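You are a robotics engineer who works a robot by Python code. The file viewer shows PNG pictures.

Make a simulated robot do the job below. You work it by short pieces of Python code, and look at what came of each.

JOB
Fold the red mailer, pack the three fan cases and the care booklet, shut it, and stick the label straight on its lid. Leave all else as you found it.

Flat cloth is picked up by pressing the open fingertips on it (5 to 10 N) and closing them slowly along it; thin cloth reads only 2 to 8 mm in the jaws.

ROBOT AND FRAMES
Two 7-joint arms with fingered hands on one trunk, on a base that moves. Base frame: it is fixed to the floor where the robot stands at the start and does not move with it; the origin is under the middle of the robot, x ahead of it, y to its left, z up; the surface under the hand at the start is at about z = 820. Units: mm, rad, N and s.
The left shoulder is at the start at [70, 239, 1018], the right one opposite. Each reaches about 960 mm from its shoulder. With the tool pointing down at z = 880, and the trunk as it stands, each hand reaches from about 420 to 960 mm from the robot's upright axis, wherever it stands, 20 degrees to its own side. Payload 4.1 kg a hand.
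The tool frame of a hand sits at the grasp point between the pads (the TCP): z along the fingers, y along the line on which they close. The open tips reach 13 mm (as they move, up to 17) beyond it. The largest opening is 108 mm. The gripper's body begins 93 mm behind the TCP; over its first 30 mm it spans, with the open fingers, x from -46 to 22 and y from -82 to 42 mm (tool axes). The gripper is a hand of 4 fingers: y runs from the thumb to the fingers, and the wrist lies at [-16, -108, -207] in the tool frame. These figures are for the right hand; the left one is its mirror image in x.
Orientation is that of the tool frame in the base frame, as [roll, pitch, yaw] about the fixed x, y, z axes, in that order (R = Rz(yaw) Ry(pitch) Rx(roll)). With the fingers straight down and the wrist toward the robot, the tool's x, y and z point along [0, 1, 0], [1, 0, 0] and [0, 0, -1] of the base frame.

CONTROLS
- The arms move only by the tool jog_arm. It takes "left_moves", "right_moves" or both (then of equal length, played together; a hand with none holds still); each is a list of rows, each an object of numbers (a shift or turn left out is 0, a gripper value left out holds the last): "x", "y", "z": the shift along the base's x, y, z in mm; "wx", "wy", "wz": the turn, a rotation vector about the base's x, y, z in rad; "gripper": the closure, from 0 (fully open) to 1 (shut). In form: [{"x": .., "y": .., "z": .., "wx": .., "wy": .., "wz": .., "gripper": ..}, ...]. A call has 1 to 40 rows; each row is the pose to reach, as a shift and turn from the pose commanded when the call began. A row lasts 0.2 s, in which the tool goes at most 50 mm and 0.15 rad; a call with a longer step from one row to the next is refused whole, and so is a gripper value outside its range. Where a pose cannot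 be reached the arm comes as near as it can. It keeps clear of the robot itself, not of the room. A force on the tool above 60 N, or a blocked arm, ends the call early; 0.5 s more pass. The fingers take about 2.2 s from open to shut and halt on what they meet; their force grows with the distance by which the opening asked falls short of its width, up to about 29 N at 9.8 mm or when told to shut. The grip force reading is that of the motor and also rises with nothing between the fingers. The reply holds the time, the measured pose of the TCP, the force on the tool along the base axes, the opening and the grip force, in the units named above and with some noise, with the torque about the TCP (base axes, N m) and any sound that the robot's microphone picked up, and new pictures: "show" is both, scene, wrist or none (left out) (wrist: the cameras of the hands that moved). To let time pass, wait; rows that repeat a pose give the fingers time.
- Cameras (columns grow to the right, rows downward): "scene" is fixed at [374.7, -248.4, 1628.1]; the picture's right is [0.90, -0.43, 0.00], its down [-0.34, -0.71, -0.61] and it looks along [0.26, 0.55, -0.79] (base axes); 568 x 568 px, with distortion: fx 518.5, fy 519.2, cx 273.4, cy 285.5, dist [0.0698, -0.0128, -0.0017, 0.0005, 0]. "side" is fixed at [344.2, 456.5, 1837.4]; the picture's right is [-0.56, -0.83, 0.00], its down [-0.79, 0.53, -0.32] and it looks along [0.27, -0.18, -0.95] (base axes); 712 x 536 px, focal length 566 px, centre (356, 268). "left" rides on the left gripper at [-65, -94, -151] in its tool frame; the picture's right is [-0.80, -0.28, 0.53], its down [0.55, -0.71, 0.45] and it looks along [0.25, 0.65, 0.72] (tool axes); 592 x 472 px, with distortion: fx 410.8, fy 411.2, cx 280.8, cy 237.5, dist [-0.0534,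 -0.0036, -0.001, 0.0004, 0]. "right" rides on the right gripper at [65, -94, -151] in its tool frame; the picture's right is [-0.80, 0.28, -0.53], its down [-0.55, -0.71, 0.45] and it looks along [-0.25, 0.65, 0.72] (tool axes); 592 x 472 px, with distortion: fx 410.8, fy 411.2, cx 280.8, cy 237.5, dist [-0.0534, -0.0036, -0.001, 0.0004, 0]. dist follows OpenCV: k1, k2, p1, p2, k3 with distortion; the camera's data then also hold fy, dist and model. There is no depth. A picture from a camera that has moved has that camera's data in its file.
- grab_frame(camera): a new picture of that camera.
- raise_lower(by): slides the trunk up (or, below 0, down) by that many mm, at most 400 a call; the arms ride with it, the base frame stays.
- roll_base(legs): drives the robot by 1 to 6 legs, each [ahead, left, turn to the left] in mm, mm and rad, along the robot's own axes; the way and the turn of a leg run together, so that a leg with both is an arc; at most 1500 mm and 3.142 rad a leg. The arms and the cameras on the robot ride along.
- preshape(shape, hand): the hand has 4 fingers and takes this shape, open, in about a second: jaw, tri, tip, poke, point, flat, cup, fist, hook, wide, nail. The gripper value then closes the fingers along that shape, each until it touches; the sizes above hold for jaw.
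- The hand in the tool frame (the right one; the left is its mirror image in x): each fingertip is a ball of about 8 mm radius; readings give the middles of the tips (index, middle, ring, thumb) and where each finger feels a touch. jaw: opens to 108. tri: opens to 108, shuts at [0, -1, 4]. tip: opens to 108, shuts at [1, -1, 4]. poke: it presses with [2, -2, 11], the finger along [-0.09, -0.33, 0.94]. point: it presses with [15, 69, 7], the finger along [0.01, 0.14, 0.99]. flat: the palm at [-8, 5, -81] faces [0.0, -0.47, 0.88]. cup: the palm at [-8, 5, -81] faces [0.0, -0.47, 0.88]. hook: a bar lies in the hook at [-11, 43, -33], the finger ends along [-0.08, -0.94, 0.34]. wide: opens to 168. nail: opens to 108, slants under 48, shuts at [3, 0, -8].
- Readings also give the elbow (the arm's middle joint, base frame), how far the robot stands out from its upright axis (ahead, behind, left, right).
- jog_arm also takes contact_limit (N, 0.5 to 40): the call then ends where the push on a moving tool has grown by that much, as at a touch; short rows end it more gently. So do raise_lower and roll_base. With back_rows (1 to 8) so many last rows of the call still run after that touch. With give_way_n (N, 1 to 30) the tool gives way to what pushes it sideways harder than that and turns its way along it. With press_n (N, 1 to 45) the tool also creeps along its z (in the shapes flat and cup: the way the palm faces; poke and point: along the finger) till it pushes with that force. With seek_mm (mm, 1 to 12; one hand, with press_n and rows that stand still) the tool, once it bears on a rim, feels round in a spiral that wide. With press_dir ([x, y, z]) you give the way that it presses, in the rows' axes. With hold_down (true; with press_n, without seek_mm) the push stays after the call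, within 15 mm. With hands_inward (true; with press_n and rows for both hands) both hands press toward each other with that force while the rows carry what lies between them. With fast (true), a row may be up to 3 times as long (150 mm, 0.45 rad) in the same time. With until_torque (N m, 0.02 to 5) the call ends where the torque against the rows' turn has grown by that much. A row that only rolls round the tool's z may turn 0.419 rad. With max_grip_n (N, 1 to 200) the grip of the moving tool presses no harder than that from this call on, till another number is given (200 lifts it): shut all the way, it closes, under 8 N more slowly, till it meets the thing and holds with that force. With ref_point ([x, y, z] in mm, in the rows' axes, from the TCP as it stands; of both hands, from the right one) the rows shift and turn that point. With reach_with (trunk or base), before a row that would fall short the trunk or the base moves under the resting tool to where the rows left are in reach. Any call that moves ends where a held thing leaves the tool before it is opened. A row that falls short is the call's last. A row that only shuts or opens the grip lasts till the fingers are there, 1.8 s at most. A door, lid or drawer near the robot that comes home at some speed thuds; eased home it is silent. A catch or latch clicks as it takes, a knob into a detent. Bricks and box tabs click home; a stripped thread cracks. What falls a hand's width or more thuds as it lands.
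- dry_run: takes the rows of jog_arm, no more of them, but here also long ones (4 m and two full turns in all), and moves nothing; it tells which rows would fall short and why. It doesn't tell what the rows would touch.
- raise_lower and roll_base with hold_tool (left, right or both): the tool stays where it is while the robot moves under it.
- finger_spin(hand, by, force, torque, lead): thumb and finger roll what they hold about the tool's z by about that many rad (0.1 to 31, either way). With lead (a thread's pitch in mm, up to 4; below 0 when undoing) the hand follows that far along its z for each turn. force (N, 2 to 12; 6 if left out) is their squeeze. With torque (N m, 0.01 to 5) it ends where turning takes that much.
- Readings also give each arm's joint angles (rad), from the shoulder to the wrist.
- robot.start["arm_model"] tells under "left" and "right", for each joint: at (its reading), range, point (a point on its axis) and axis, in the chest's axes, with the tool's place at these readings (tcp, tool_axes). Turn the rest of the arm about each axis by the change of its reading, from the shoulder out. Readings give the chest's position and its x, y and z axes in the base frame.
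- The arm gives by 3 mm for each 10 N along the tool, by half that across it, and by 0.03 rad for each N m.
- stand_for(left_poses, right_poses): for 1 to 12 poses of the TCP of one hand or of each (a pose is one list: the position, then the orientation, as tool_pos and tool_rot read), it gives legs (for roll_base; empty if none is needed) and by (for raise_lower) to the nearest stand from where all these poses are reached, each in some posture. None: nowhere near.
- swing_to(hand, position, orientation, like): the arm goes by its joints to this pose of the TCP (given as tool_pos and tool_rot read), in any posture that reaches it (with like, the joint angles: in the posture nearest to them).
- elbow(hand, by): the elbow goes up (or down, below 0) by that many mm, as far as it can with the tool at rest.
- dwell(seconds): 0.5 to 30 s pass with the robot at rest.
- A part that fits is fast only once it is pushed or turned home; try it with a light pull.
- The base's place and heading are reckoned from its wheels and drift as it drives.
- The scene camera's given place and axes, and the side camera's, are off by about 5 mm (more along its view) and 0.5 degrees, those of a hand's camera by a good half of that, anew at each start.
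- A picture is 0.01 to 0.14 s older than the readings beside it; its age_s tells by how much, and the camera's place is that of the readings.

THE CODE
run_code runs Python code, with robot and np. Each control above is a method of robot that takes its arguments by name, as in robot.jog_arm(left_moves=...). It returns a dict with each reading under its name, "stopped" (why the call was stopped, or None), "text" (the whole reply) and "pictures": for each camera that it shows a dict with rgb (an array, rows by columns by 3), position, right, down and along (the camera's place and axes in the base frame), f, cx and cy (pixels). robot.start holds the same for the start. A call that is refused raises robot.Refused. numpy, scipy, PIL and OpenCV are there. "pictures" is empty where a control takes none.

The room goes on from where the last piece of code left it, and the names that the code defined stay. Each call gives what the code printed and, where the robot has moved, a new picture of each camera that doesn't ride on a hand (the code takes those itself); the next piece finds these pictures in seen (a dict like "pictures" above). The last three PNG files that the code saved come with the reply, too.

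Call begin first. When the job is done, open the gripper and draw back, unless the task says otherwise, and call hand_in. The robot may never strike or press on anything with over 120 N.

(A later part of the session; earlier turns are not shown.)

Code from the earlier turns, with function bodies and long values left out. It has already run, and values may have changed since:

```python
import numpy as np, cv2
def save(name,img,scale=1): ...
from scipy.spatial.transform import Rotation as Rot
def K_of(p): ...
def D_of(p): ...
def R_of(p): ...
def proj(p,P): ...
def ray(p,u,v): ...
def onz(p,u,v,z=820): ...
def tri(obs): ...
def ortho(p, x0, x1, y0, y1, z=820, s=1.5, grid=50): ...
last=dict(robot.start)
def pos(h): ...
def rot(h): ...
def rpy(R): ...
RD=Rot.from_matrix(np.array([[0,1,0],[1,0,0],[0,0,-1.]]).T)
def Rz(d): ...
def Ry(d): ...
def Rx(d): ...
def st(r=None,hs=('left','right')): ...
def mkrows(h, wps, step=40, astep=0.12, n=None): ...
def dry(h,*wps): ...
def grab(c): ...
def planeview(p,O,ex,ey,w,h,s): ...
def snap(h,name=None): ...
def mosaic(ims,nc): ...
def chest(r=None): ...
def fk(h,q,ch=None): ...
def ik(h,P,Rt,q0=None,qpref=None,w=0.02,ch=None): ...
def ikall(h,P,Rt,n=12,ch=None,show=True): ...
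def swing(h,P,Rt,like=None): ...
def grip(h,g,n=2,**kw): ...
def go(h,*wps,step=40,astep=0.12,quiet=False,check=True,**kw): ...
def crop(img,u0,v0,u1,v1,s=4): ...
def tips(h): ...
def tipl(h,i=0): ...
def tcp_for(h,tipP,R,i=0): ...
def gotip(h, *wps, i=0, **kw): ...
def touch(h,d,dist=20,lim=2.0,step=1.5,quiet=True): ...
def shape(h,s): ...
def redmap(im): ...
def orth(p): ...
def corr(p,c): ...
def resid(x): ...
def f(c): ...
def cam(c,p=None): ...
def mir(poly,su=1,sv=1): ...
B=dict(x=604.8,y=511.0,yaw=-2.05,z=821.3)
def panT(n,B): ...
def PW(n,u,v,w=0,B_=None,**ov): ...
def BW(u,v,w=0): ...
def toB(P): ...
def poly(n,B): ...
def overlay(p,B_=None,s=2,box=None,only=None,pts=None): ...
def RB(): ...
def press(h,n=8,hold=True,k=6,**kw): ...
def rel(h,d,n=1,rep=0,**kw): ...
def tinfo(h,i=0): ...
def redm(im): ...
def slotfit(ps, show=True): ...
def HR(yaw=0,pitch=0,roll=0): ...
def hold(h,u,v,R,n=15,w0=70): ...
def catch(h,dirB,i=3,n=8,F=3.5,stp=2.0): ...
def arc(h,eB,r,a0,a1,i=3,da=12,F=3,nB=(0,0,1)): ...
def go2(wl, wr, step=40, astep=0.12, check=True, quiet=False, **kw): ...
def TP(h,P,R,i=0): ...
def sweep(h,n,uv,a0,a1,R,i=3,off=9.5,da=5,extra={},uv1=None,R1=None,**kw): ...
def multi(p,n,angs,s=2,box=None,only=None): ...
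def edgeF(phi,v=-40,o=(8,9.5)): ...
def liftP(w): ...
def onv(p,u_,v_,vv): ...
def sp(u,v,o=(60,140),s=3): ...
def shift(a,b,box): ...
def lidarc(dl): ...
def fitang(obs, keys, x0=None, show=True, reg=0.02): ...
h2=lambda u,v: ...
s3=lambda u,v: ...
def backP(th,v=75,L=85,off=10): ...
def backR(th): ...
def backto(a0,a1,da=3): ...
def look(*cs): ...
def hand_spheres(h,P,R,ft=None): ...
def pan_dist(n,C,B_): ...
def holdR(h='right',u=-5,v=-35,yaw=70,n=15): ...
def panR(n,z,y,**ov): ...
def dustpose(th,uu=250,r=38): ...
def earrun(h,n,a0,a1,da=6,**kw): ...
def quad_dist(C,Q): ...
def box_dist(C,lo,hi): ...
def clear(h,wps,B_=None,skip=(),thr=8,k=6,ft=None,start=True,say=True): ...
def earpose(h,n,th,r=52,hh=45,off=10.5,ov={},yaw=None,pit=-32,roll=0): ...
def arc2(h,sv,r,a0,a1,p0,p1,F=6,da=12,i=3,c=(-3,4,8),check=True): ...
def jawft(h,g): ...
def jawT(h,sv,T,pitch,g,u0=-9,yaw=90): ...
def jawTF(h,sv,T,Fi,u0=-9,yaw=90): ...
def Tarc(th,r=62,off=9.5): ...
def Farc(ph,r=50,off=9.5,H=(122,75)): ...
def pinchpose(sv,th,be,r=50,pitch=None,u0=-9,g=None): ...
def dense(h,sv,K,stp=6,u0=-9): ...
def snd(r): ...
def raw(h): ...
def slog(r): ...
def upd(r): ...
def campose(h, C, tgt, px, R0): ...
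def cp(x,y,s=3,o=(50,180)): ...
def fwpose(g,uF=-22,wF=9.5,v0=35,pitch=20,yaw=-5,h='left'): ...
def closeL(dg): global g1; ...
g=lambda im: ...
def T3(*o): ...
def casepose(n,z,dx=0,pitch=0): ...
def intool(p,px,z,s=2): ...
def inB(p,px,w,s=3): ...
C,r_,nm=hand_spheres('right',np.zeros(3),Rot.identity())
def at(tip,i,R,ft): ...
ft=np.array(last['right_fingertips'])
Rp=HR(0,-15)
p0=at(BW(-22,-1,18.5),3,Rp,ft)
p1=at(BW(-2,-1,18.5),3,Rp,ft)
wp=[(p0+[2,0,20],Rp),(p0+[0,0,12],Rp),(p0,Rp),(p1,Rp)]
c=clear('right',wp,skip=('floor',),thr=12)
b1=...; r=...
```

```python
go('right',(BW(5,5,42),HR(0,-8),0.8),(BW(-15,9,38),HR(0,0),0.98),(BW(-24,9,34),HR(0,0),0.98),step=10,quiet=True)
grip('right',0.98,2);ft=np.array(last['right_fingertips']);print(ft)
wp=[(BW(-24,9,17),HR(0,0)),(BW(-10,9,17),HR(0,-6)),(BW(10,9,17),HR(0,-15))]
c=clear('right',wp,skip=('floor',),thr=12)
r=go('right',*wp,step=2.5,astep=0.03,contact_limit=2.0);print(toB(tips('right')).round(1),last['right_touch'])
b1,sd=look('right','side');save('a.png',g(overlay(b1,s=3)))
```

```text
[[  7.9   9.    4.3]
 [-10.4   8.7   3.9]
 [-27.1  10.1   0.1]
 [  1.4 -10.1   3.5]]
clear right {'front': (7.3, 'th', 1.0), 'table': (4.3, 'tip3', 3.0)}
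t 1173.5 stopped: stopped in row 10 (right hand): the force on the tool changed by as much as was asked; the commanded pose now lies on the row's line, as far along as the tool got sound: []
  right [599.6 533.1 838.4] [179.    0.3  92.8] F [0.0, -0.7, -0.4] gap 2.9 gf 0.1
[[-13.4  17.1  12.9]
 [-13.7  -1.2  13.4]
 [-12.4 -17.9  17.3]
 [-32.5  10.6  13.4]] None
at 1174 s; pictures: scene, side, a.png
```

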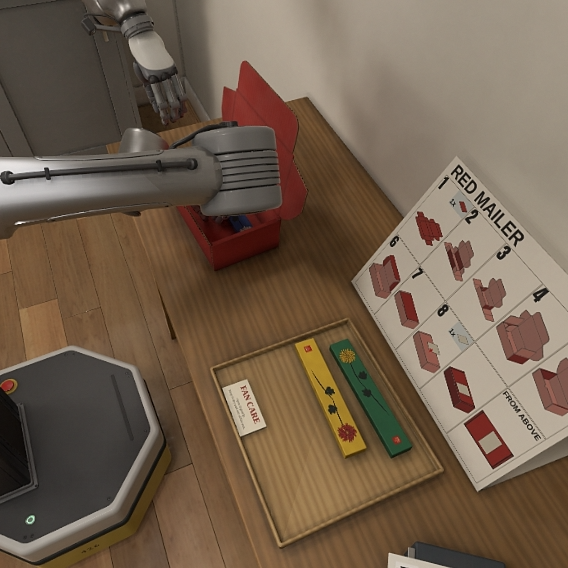

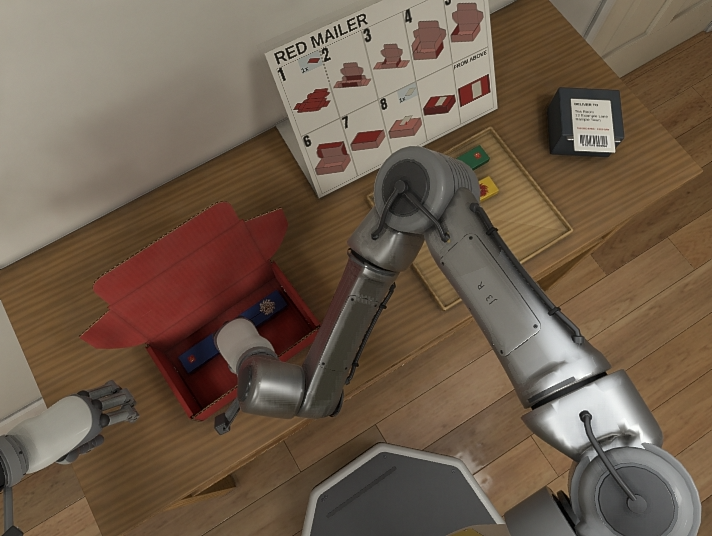

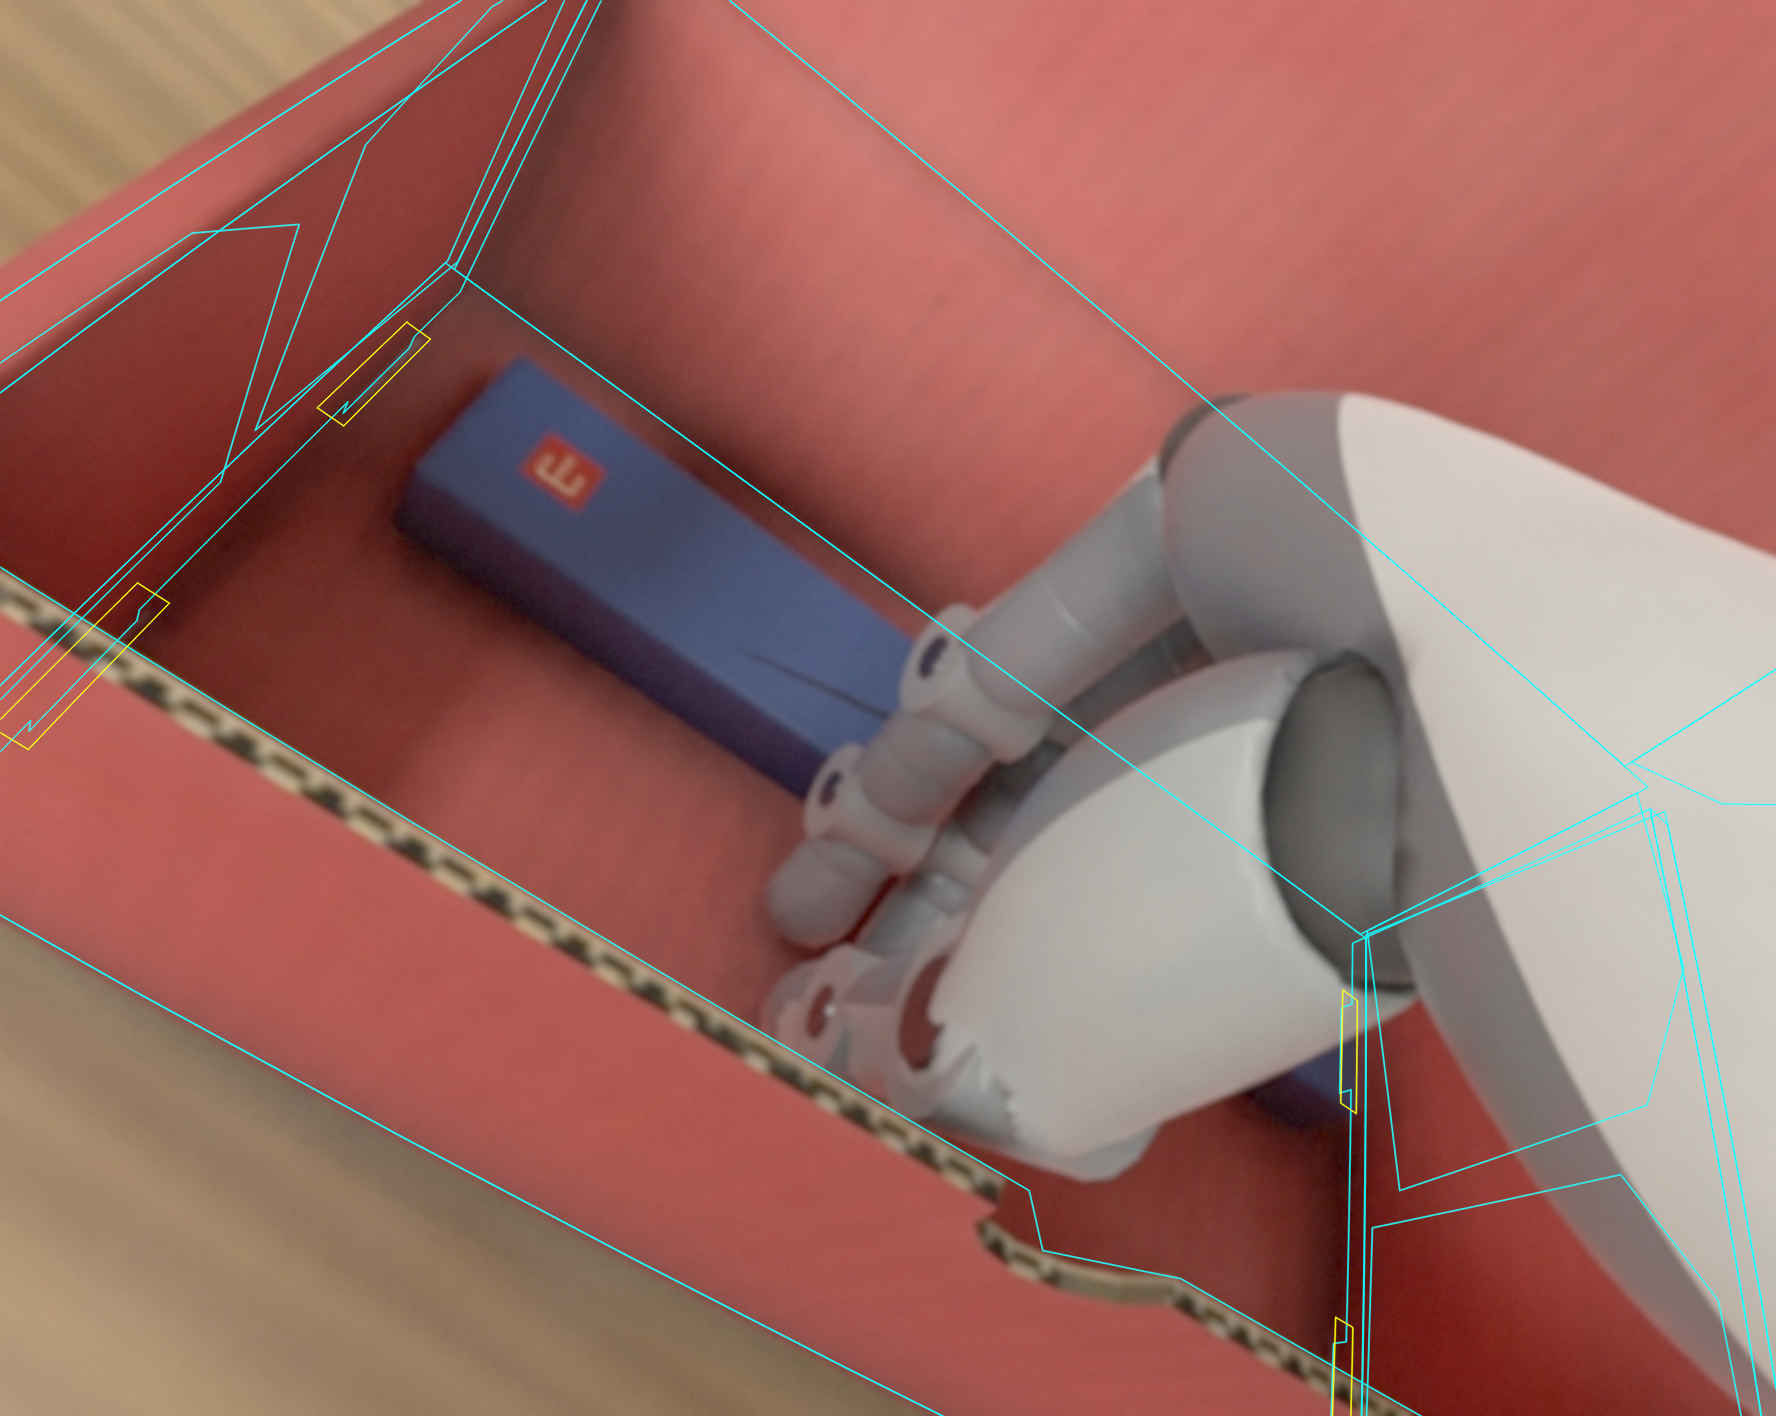

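```python
wp=[(BW(-17,9,18),HR(0,-5)),(BW(-8,9,18),HR(0,-11))]
c=clear('right',wp,skip=('floor',),thr=12)
r=go('right',*wp,step=2,astep=0.03,contact_limit=3.0);print(toB(tips('right')).round(1),last['right_touch'])
b1,sd=look('right','side');st(None,('right',));save('a.png',g(overlay(b1,s=2)))
```

```text
clear right {'front': (8.1, 'th', 0.0), 'table': (5.9, 'tip3', 2.0)}
t 1176.1 stopped: None sound: []
  right [614.7 533.5 839.2] [168.4   0.2  92.8] F [0.1, 0.6, 0.4] gap 2.9 gf 0.0
[[  2.3  16.8  15.5]
 [  2.2  -1.2  15.1]
 [  2.5 -18.2  19.9]
 [-16.6  10.3  12.4]] [None, [-8.5, 21.3, 5.1], None, None]
t 1176.7 stopped: None sound: []
  right [614.5 533.6 839.3] [168.8   0.2  92.8] F [-1.0, -0.4, 0.6] gap 2.9 gf 0.1
at 1177 s; pictures: scene, side, a.png
```

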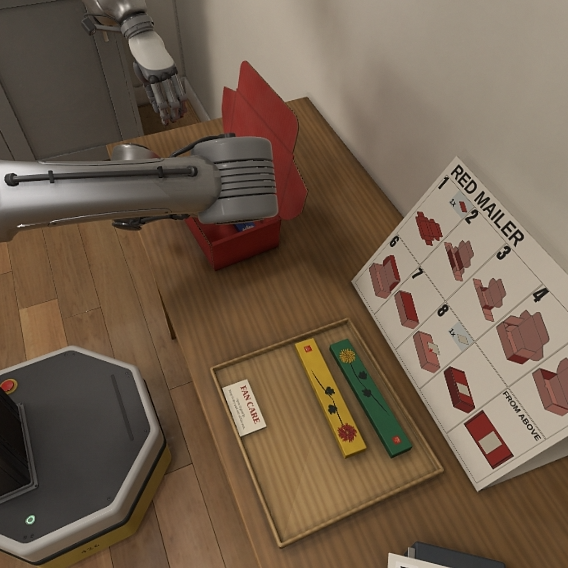

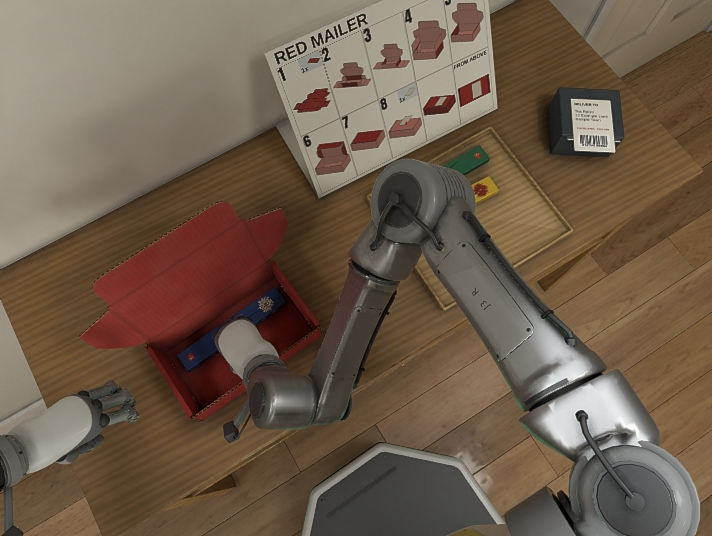

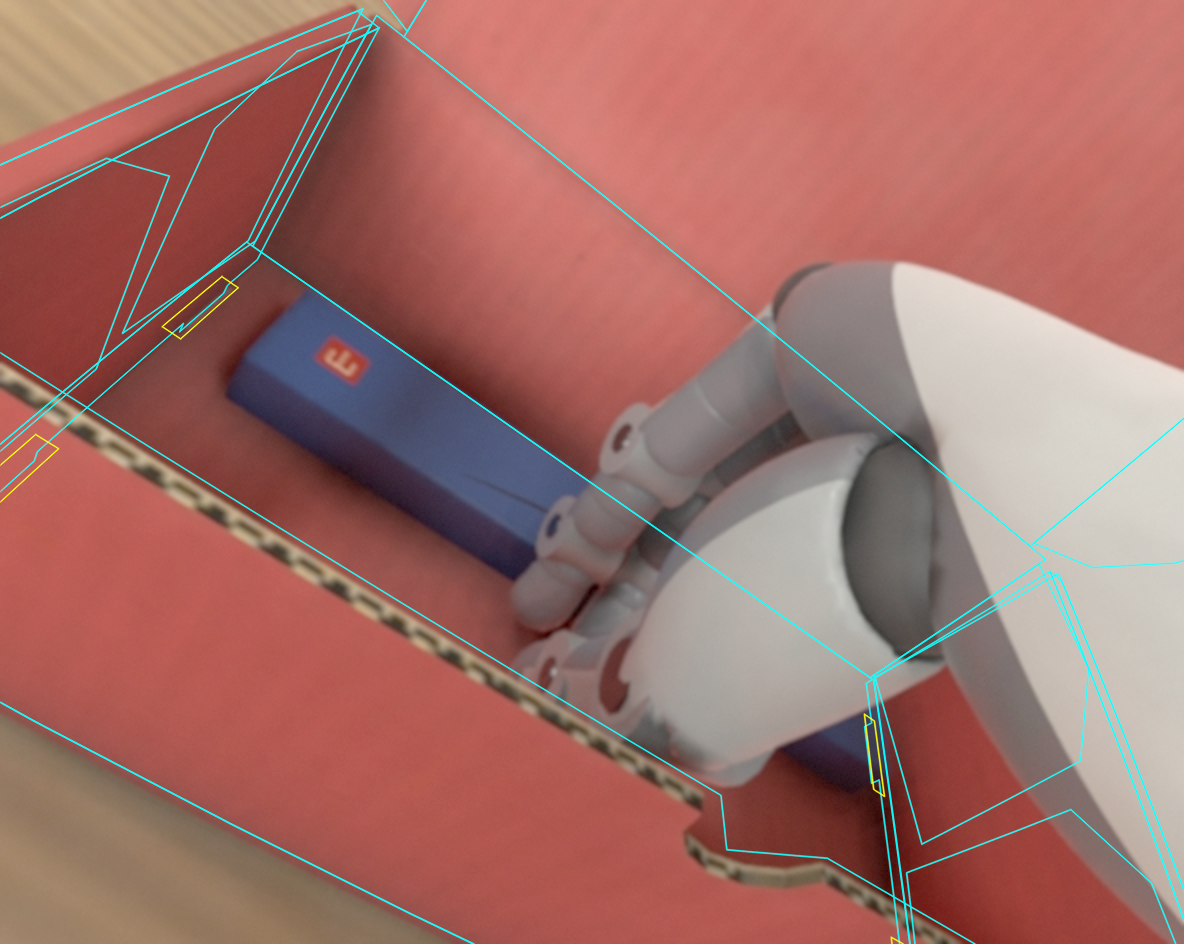

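```python
wp=[(BW(14,9,18),HR(0,-14))]
c=clear('right',wp,skip=('floor',),thr=12)
r=go('right',*wp,step=2,astep=0.03,contact_limit=2.0);print(toB(tips('right')).round(1),last['right_touch'])
go('right',(BW(5,9,24),HR(0,-10)),(BW(0,0,70),HR(0,0)),(BW(0,-40,130),HR(0,10)),step=15)
b1,sd=look('right','side');save('a.png',g(overlay(b1,s=3)))
```

```text
clear right {'front': (10.3, 'th', 0.0), 'table': (5.5, 'tip3', 1.0)}
t 1179.4 stopped: None sound: []
  right [635.8 533.9 838.1] [166.2  -0.2  92.7] F [-0.7, -0.5, 1.9] gap 2.8 gf 0.0
[[ 23.5  16.1  14.8]
 [ 23.4  -1.9  14.3]
 [ 23.5 -18.9  19. ]
 [  4.8   9.7  11. ]] [None, [-9.8, 20.3, 4.6], None, [5.3, -12.9, 12.5]]
t 1181.9 stopped: None sound: []
  right [623.4 485.7 952.8] [-170.3   -0.3   92.9] F [0.6, -0.3, -1.2] gap 2.8 gf 0.0
at 1183 s; pictures: scene, side, a.png
```

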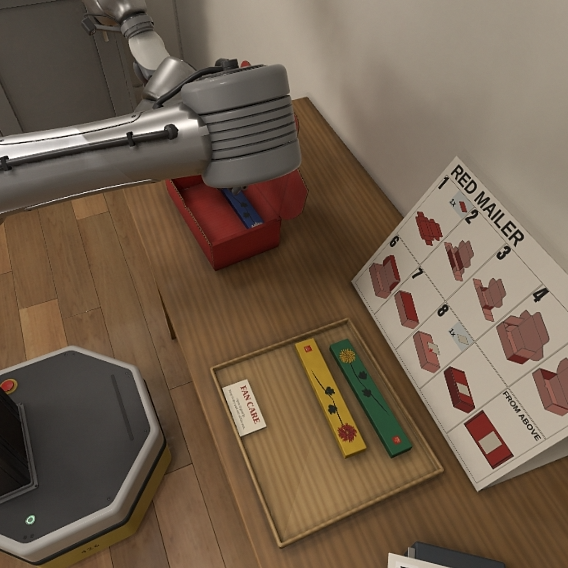

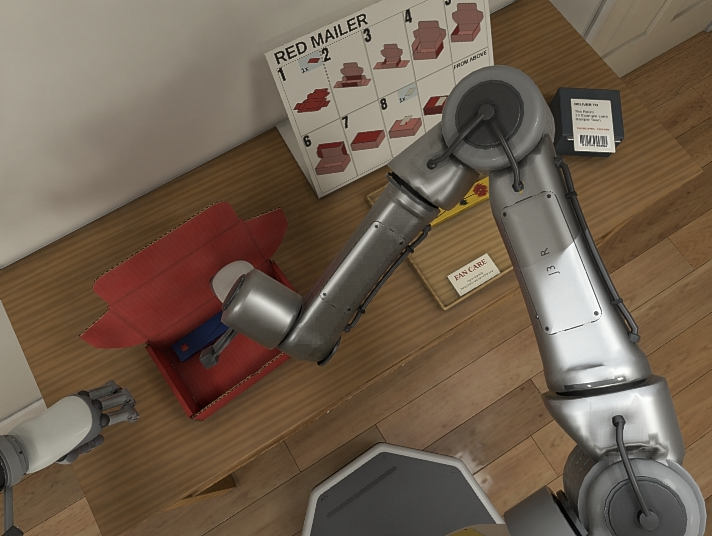

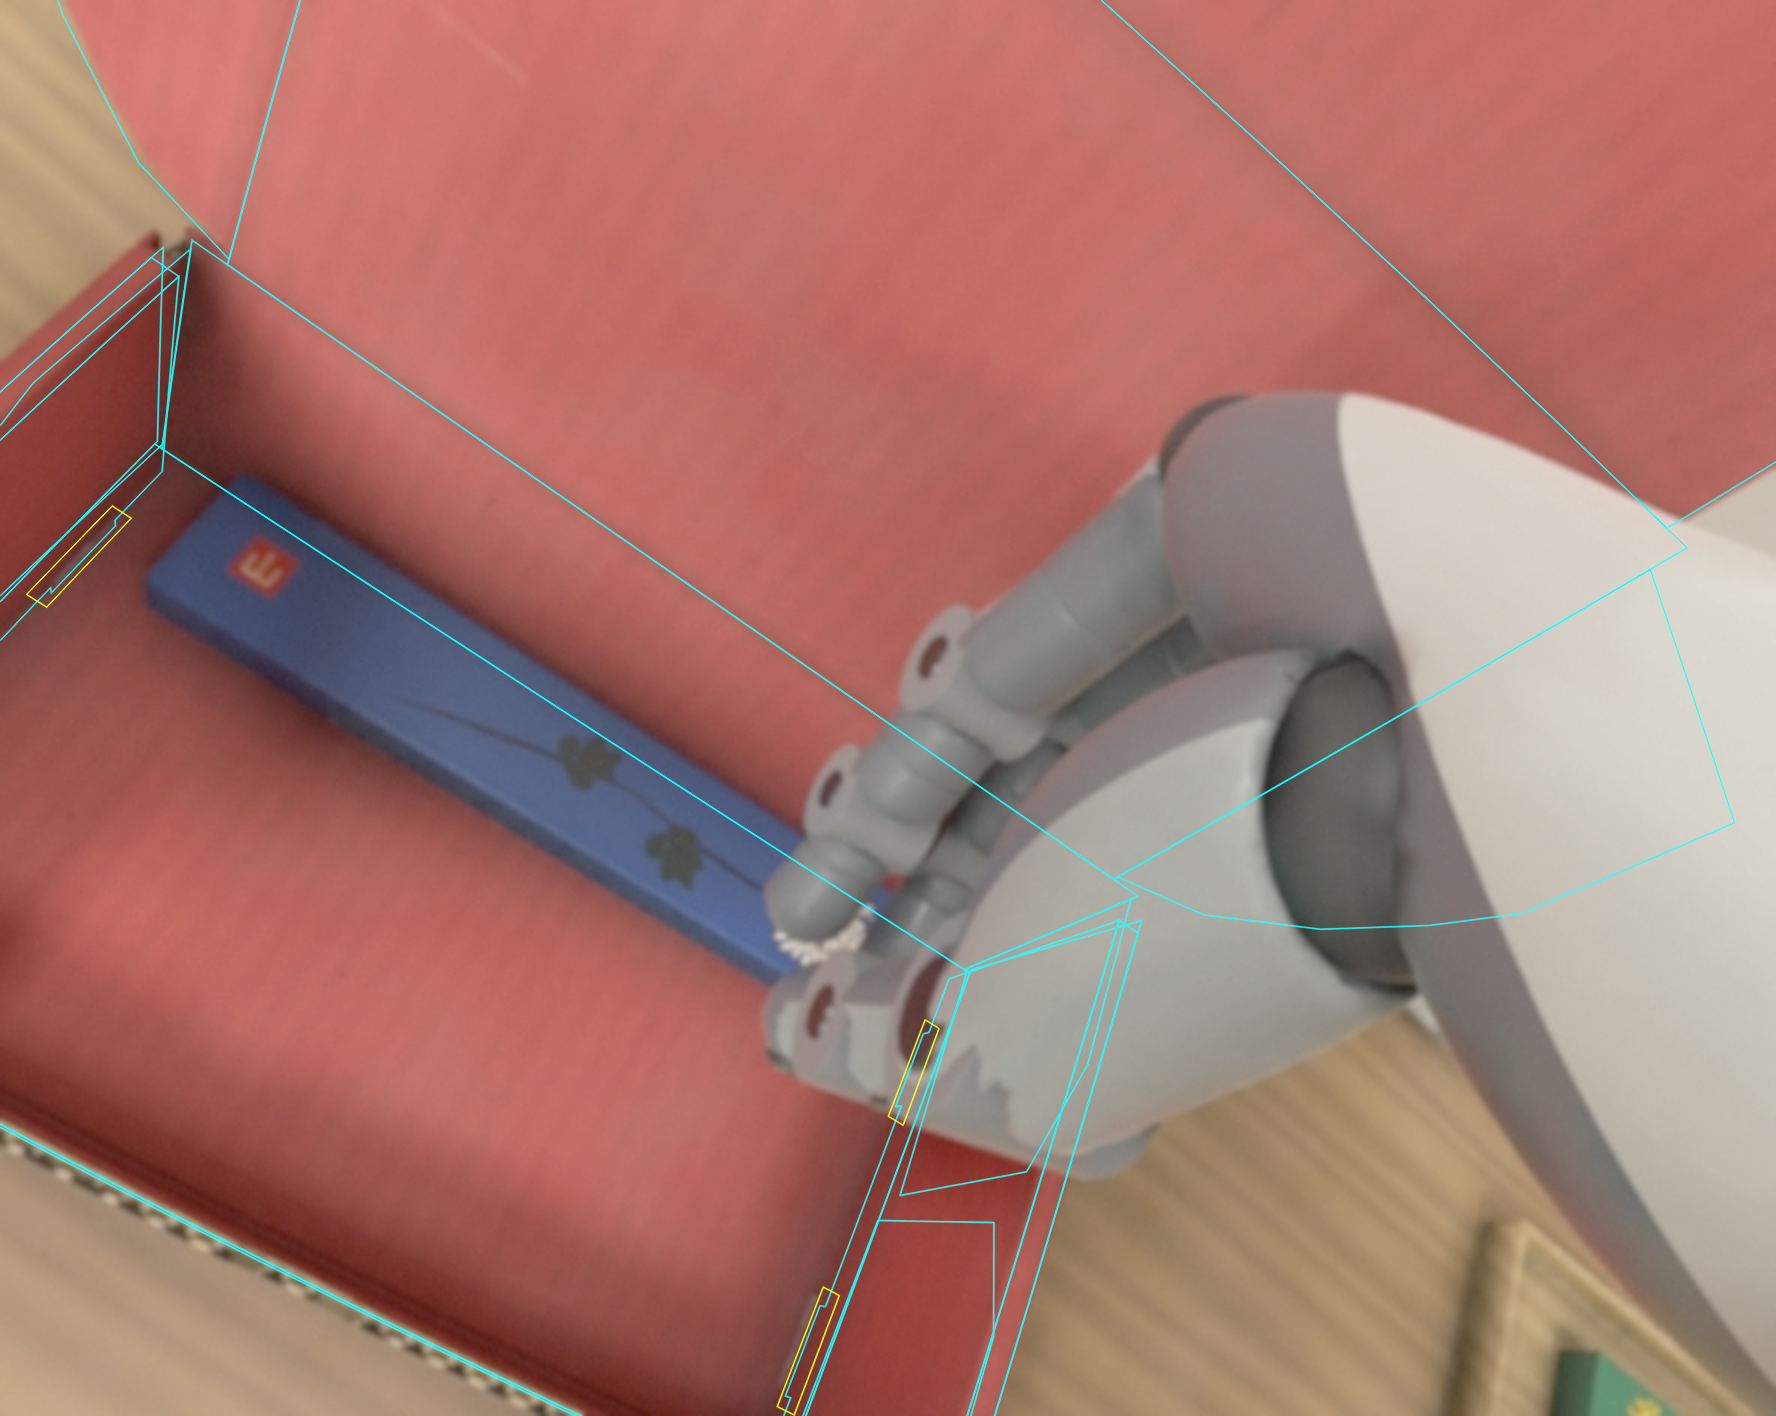

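```python
for n,px,w in[('caseLB',(245,474),19.5),('caseLF',(150,580),19.5),('caseF',(790,965),19.5),('caseB',(800,835),19.5),('front top',(20,1150),73),('front top',(520,1400),73),('rimR',(975,1400),75.5),('rimR',(1015,1400),75.5),('rimL',(0,360),75.5)]: print(n,inB(b1,px,w))
P,R=casepose('yellow',885,dx=-1)
wp=[(BW(-30,-220,150),HR(),0.7),((600,100,950),R,0.59),(P,R,0.59)]
clear('right',wp)
go('right',*wp);P,R=casepose('yellow',852,dx=-1);go('right',(P,R),(P,R),step=10)
t4,=look('right');save('a.png',t4['rgb'],2);print(tips('right').round(1))
```

```text
caseLB [ 68.5 102.   19.5]
caseLF [ 34.2 101.6  19.5]
caseF [ 37.4 -69.8  19.5]
caseB [ 69.2 -57.6  19.5]
front top [-73.   47.7  73. ]
front top [-72.9 -39.5  73. ]
rimR [ -40.4 -121.2   75.5]
rimR [ -37.  -130.    75.5]
rimL [ 32.6 130.8  75.5]
clear right {}
t 1186.3 stopped: None sound: []
  right [623.6  67.6 885.5] [180.   -0.1  84.9] F [0.1, -0.2, -0.8] gap 44.2 gf 0.0
t 1188.1 stopped: None sound: []
  right [623.6  68.3 851.3] [180.   -0.1  84.9] F [0.8, 0.2, 0.6] gap 44.2 gf 0.0
[[654.6  74.  847.7]
 [652.7  55.8 848.2]
 [652.   39.1 851.2]
 [593.   67.4 848.2]]
at 1189 s; pictures: scene, side, a.png
```

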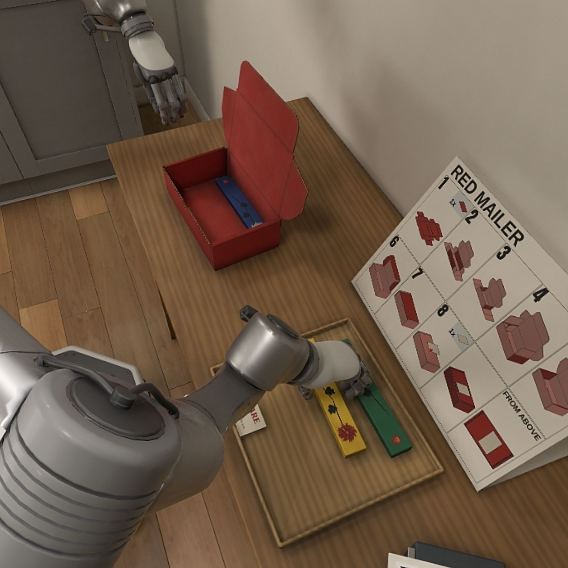

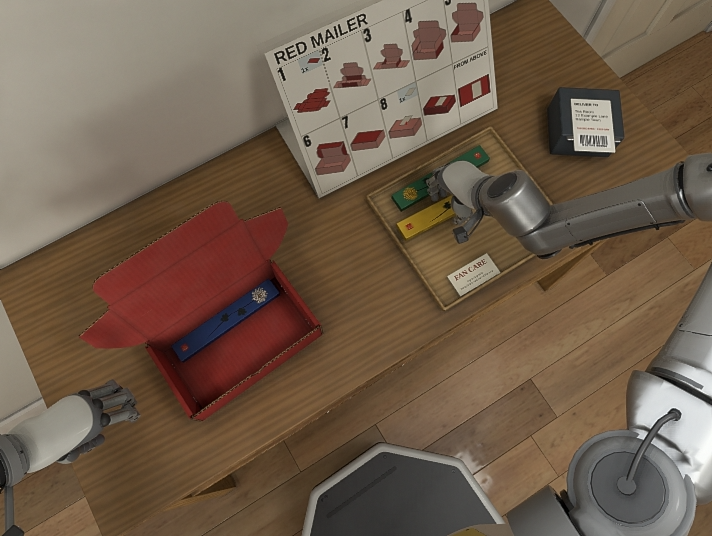

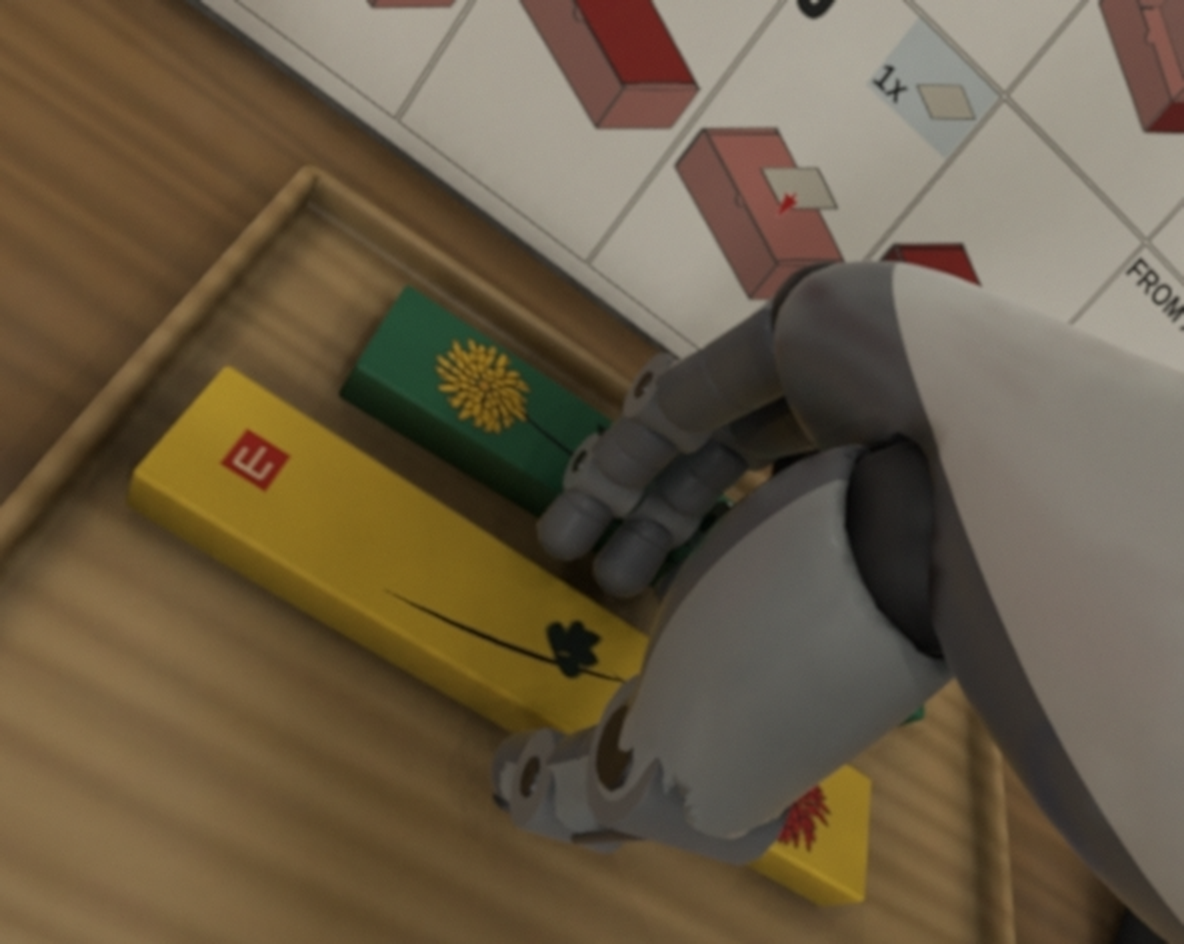

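```python
rel('right',(-3,0,0),1,1)
r=touch('right',(0,0,-1),dist=pos('right')[2]-838.3,lim=2);st(r,('right',));print(last['right_touch'])
r=grip('right',1.0,3,max_grip_n=12);st(r,('right',));print(last['right_touch'],last['right_fingertips'])
z0=pos('right')[2]
r=rel('right',(0,0,50),6,2);st(r,('right',));print(last['right_touch'])
t4,=look('right');save('a.png',t4['rgb'],2)
```

```text
t 1191.8 stopped: stopped in row 9 (right hand): the force on the tool changed by as much as was asked; the commanded pose now lies on the row's line, as far along as the tool got sound: []
  right [621.3  68.3 840.9] [180.   -0.1  84.9] F [0.6, 0.0, 0.3] gap 44.3 gf 0.0
[None, [-10.1, 48.7, 0.6], None, None]
t 1193.3 stopped: None sound: []
  right [621.1  66.6 840.4] [-179.8    0.3   84.9] F [-0.9, -0.2, 0.8] gap 32.0 gf 11.7
[[7.6, 17.4, 4.0], [-10.0, 17.9, 3.7], [-27.1, 16.6, -0.5], [-2.1, -17.8, 3.0]] [[7.9, 23.0, 4.0], [-10.3, 22.5, 3.3], [-28.5, 22.9, 0.2], [-0.7, -24.1, 2.9]]
t 1195.4 stopped: None sound: []
  right [621.7  68.4 890. ] [-179.8    0.3   84.9] F [-1.4, -0.1, -0.5] gap 31.9 gf 12.0
[[8.1, 18.0, 4.3], [-10.2, 16.9, 4.5], [-27.3, 16.7, 0.2], [-2.5, -18.7, 3.4]]
at 1196 s; pictures: scene, side, a.png
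```

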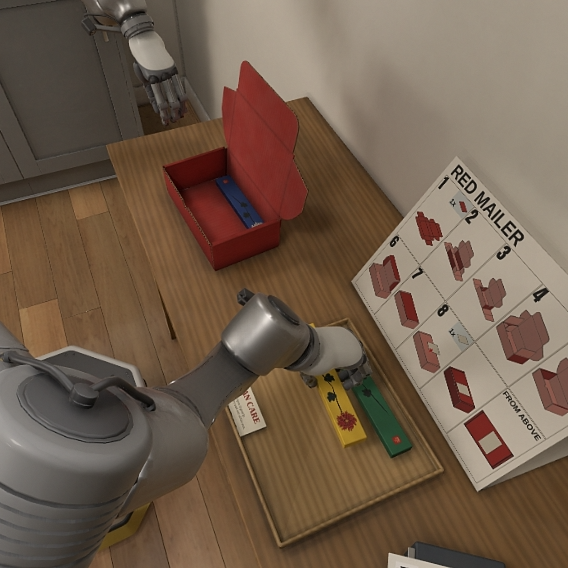

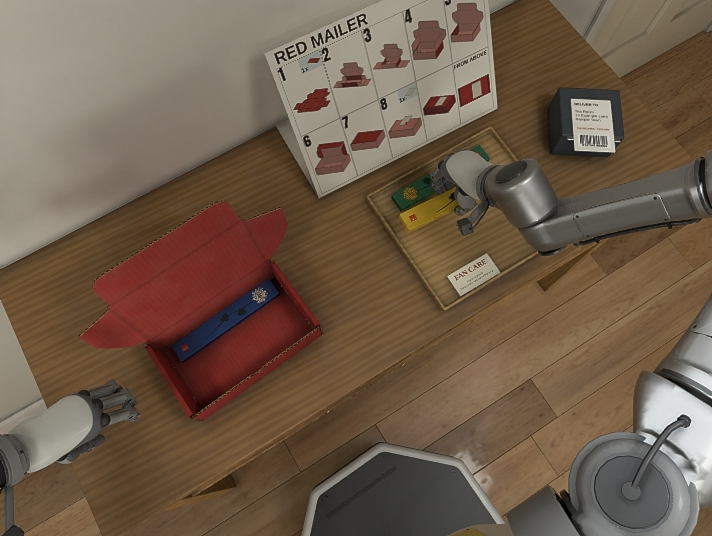

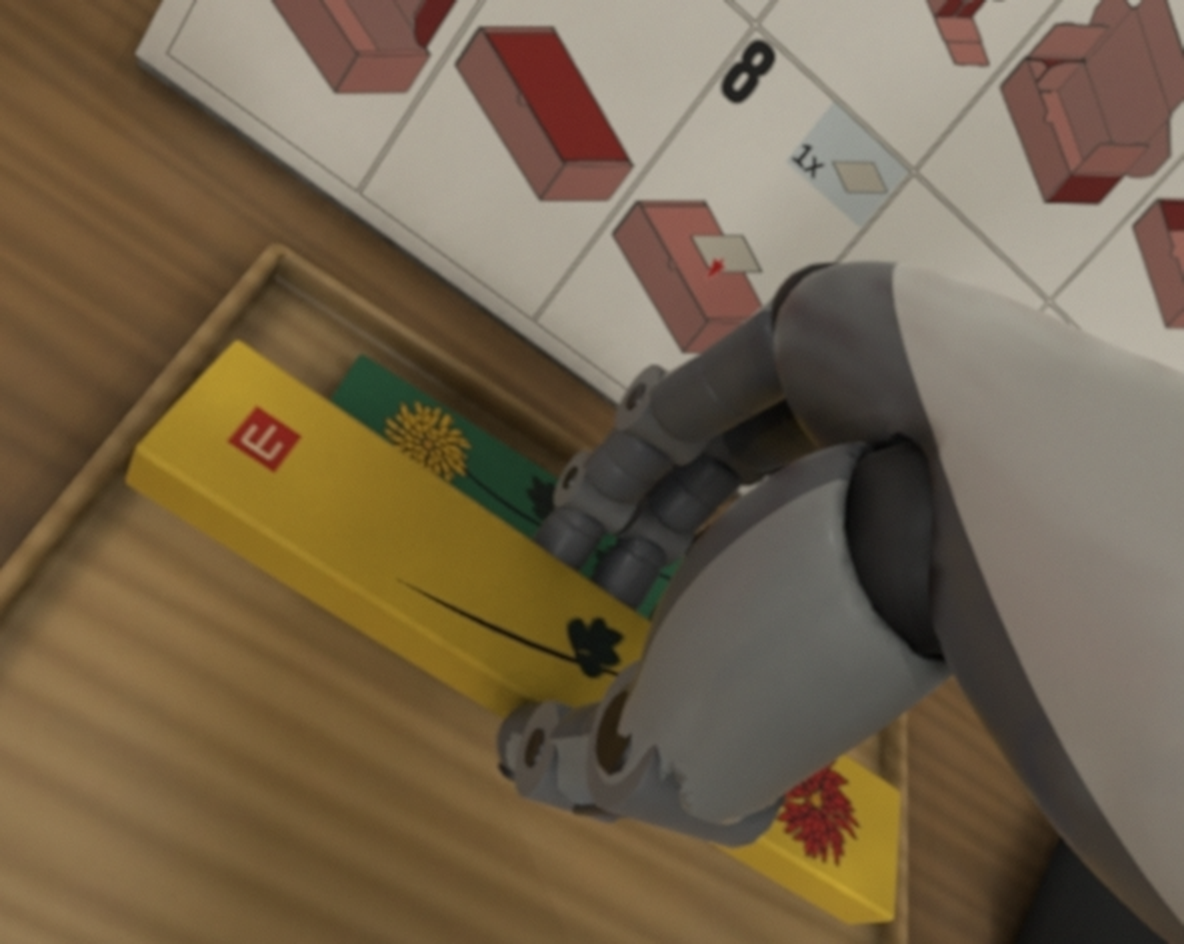

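```python
for px in[(239,340),(135,452),(897,789),(892,918)]: print(intool(t4,px,843+pos('right')[2]-z0))
wp=[((600,80,950),RD),(BW(-30,-250,140),HR()),(BW(-15,6,130),HR(1)),(BW(-12,6,80),HR(1)),(BW(-12,6,34),HR(1))]
clear('right',wp,thr=10)
go('right',*wp[:3],step=35,quiet=True);go('right',*wp[3:],wp[-1],step=15)
r=touch('right',(0,0,-1),dist=20,lim=1.5);st(r,('right',));print(toB(pos('right')).round(1),last['right_touch'])
b1,=look('right')
save('a.png',g(overlay(b1,s=3)))
```

```text
[96.2 18.2 -3.2]
[ 96.8 -17.1  -3.1]
[-108.3   14.4   -2. ]
[-108.4  -20.1   -1.9]
clear right {}
t 1202.9 stopped: None sound: []
  right [609.8 529.8 856.1] [-179.8    0.    93.9] F [-0.3, 0.3, -0.8] gap 32.6 gf 12.2
t 1206.1 stopped: stopped in row 14 (right hand): the force on the tool changed by as much as was asked; the commanded pose now lies on the row's line, as far along as the tool got sound: []
  right [609.6 531.5 838.5] [-179.8    0.    93.9] F [-0.5, 0.8, -0.9] gap 32.7 gf 12.0
[-12.6   7.1  17.2] [[8.8, 18.2, 4.5], [-9.9, 17.0, 3.7], [-26.6, 17.2, 0.1], [-1.8, -19.0, 2.9]]
at 1207 s; pictures: scene, side, a.png
```

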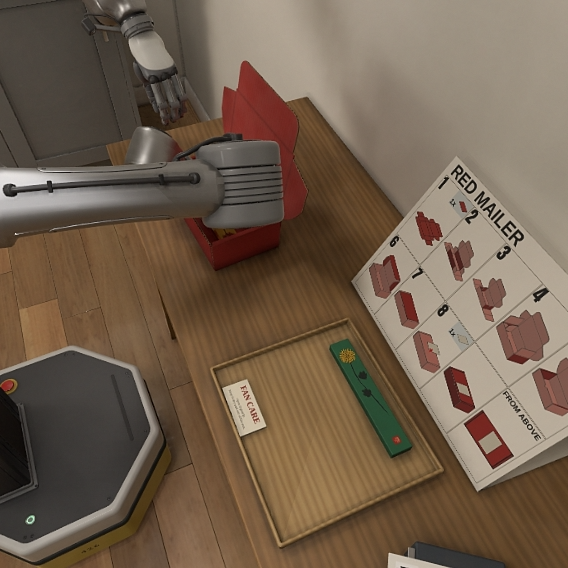

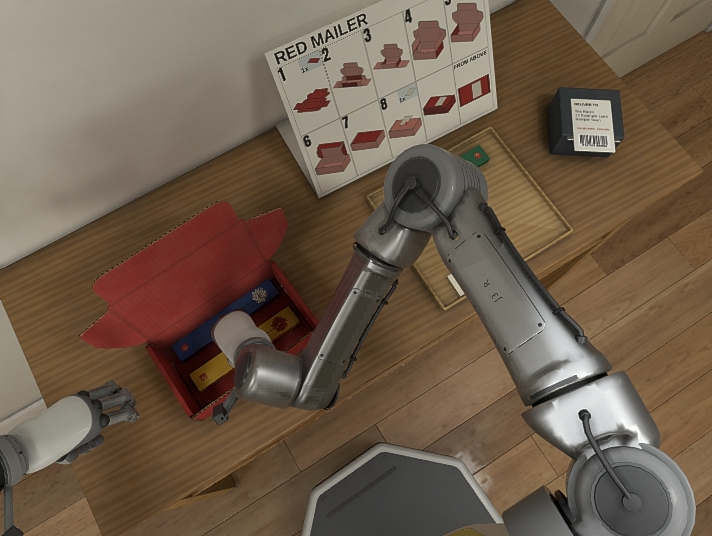

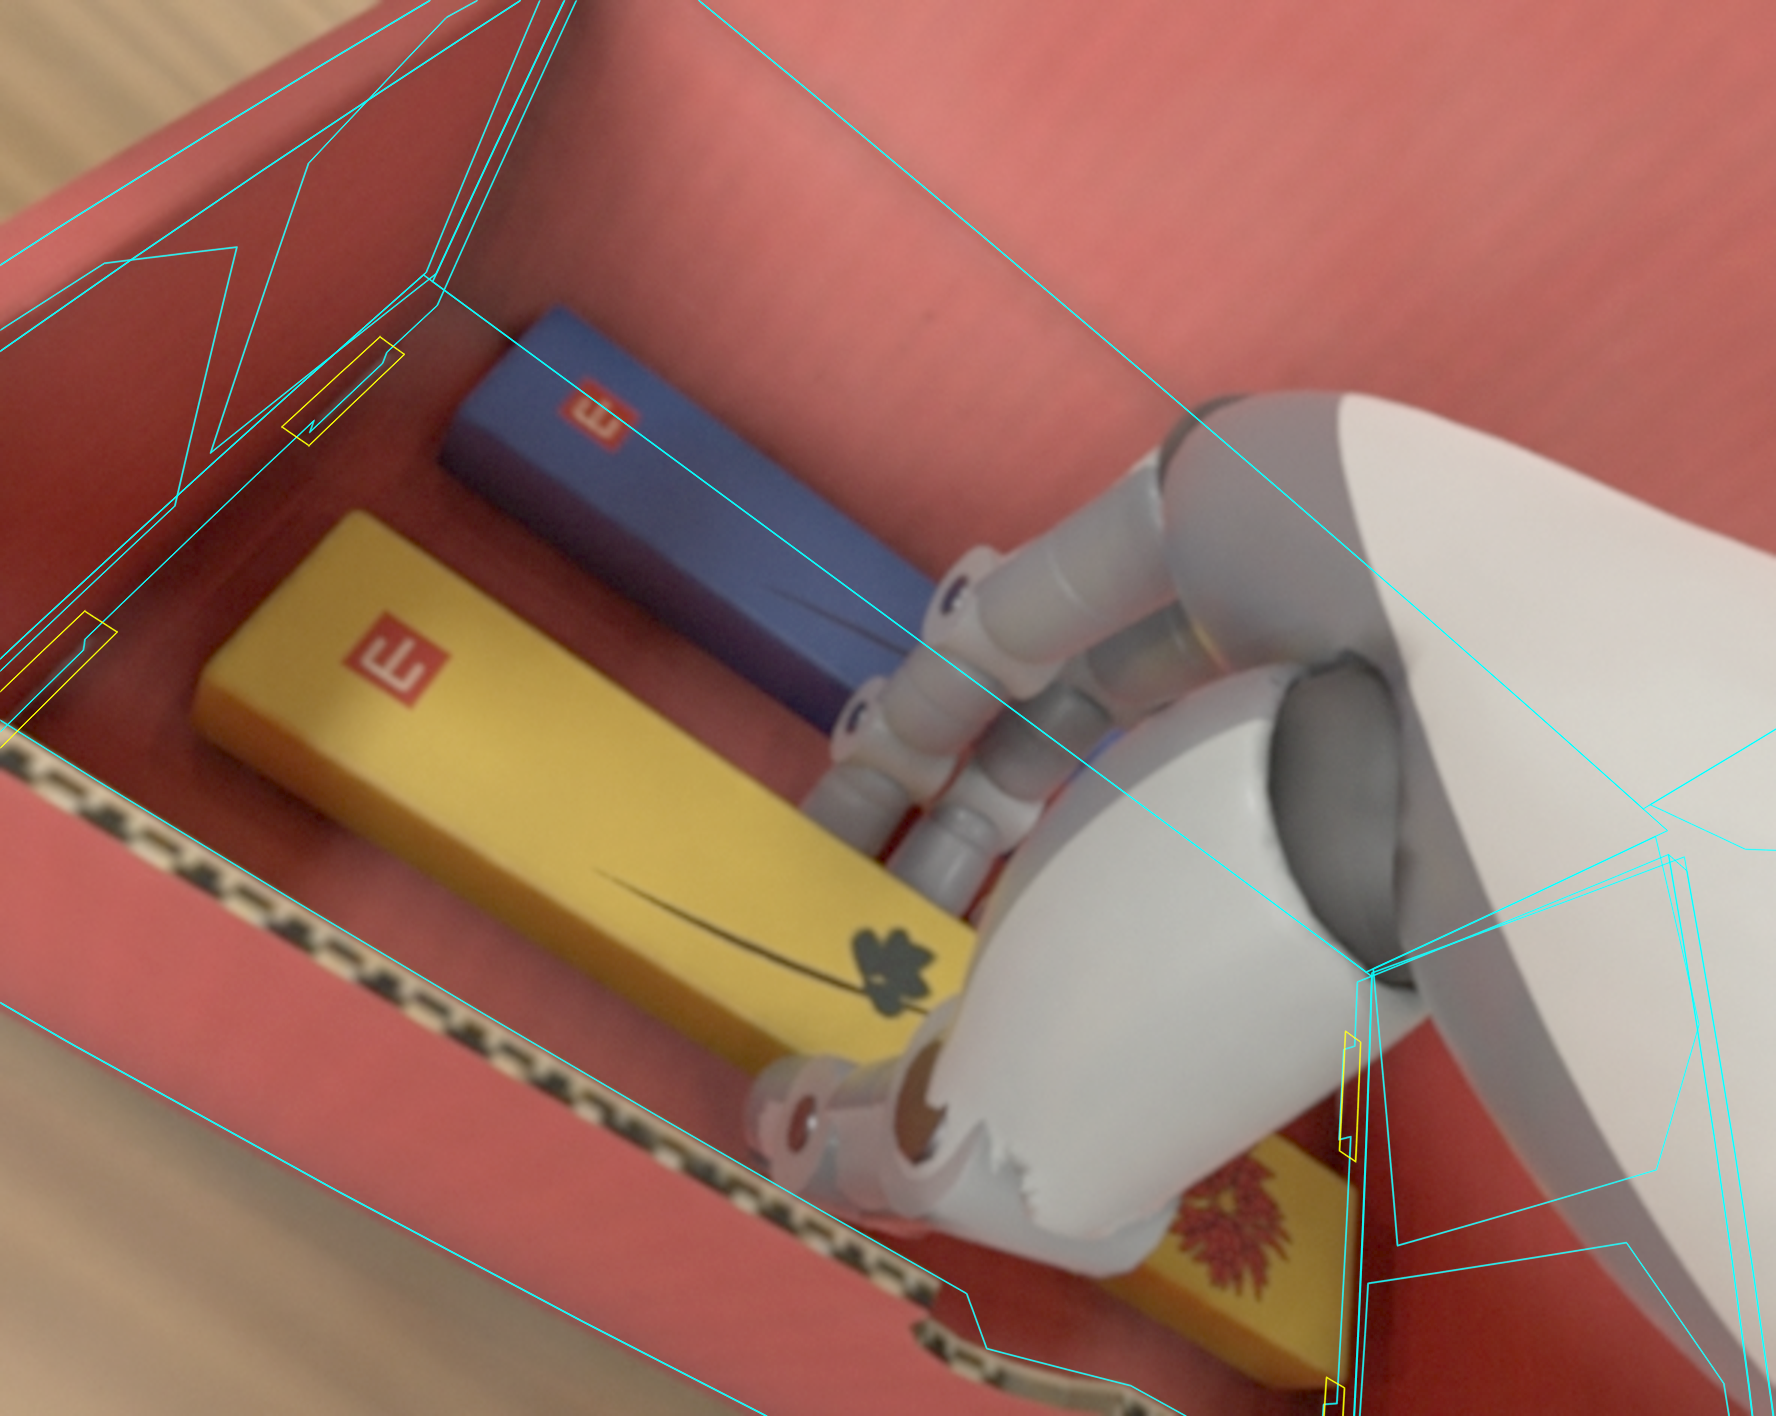

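```python
r=rel('right',(0,0,1),1,0)
r=upd(robot.jog_arm(right_moves=[dict(x=1.5,z=1.5,gripper=0.635),dict(x=2.5,z=3,gripper=0.635),dict(x=2.5,z=3,gripper=0.635)]))
ft=np.array(last['right_fingertips']);print(ft,toB(tips('right')).round(1),last['right_touch'])
wp=[(at(BW(u,v,18),3,HR(0,-th),ft),HR(0,-th)) for u,v,th in[(-32,3,4),(-24,2,10),(-16,2,15)]]
c=clear('right',wp,skip=('floor',),thr=12)
r=go('right',*wp,step=2,astep=0.025,contact_limit=3.0);print(toB(tips('right')).round(1),last['right_touch'])
b1,=look('right');save('a.png',g(overlay(b1,s=2)))
```

```text
[[  8.4  26.    4. ]
 [-10.   25.6   4.4]
 [-27.8  25.4   0.8]
 [ -1.6 -27.2   2.8]] [[ 16.6  15.6  16.2]
 [ 16.6  -2.8  15.8]
 [ 16.7 -20.6  19.4]
 [-36.4   4.7  17.6]] None
clear right {'front': (10.7, 'th', 0.0), 'table': (9.1, 'tip1', 0.0)}
t 1211.3 stopped: None sound: []
  right [631.1 529.1 848.9] [165.1  -0.2  93. ] F [0.3, 0.2, 0.7] gap 39.5 gf 0.1
[[ 35.7  13.1  30.3]
 [ 36.3  -5.8  29.7]
 [ 35.7 -23.4  34.8]
 [-17.4   1.4  17.3]] None
at 1212 s; pictures: scene, side, a.png
```

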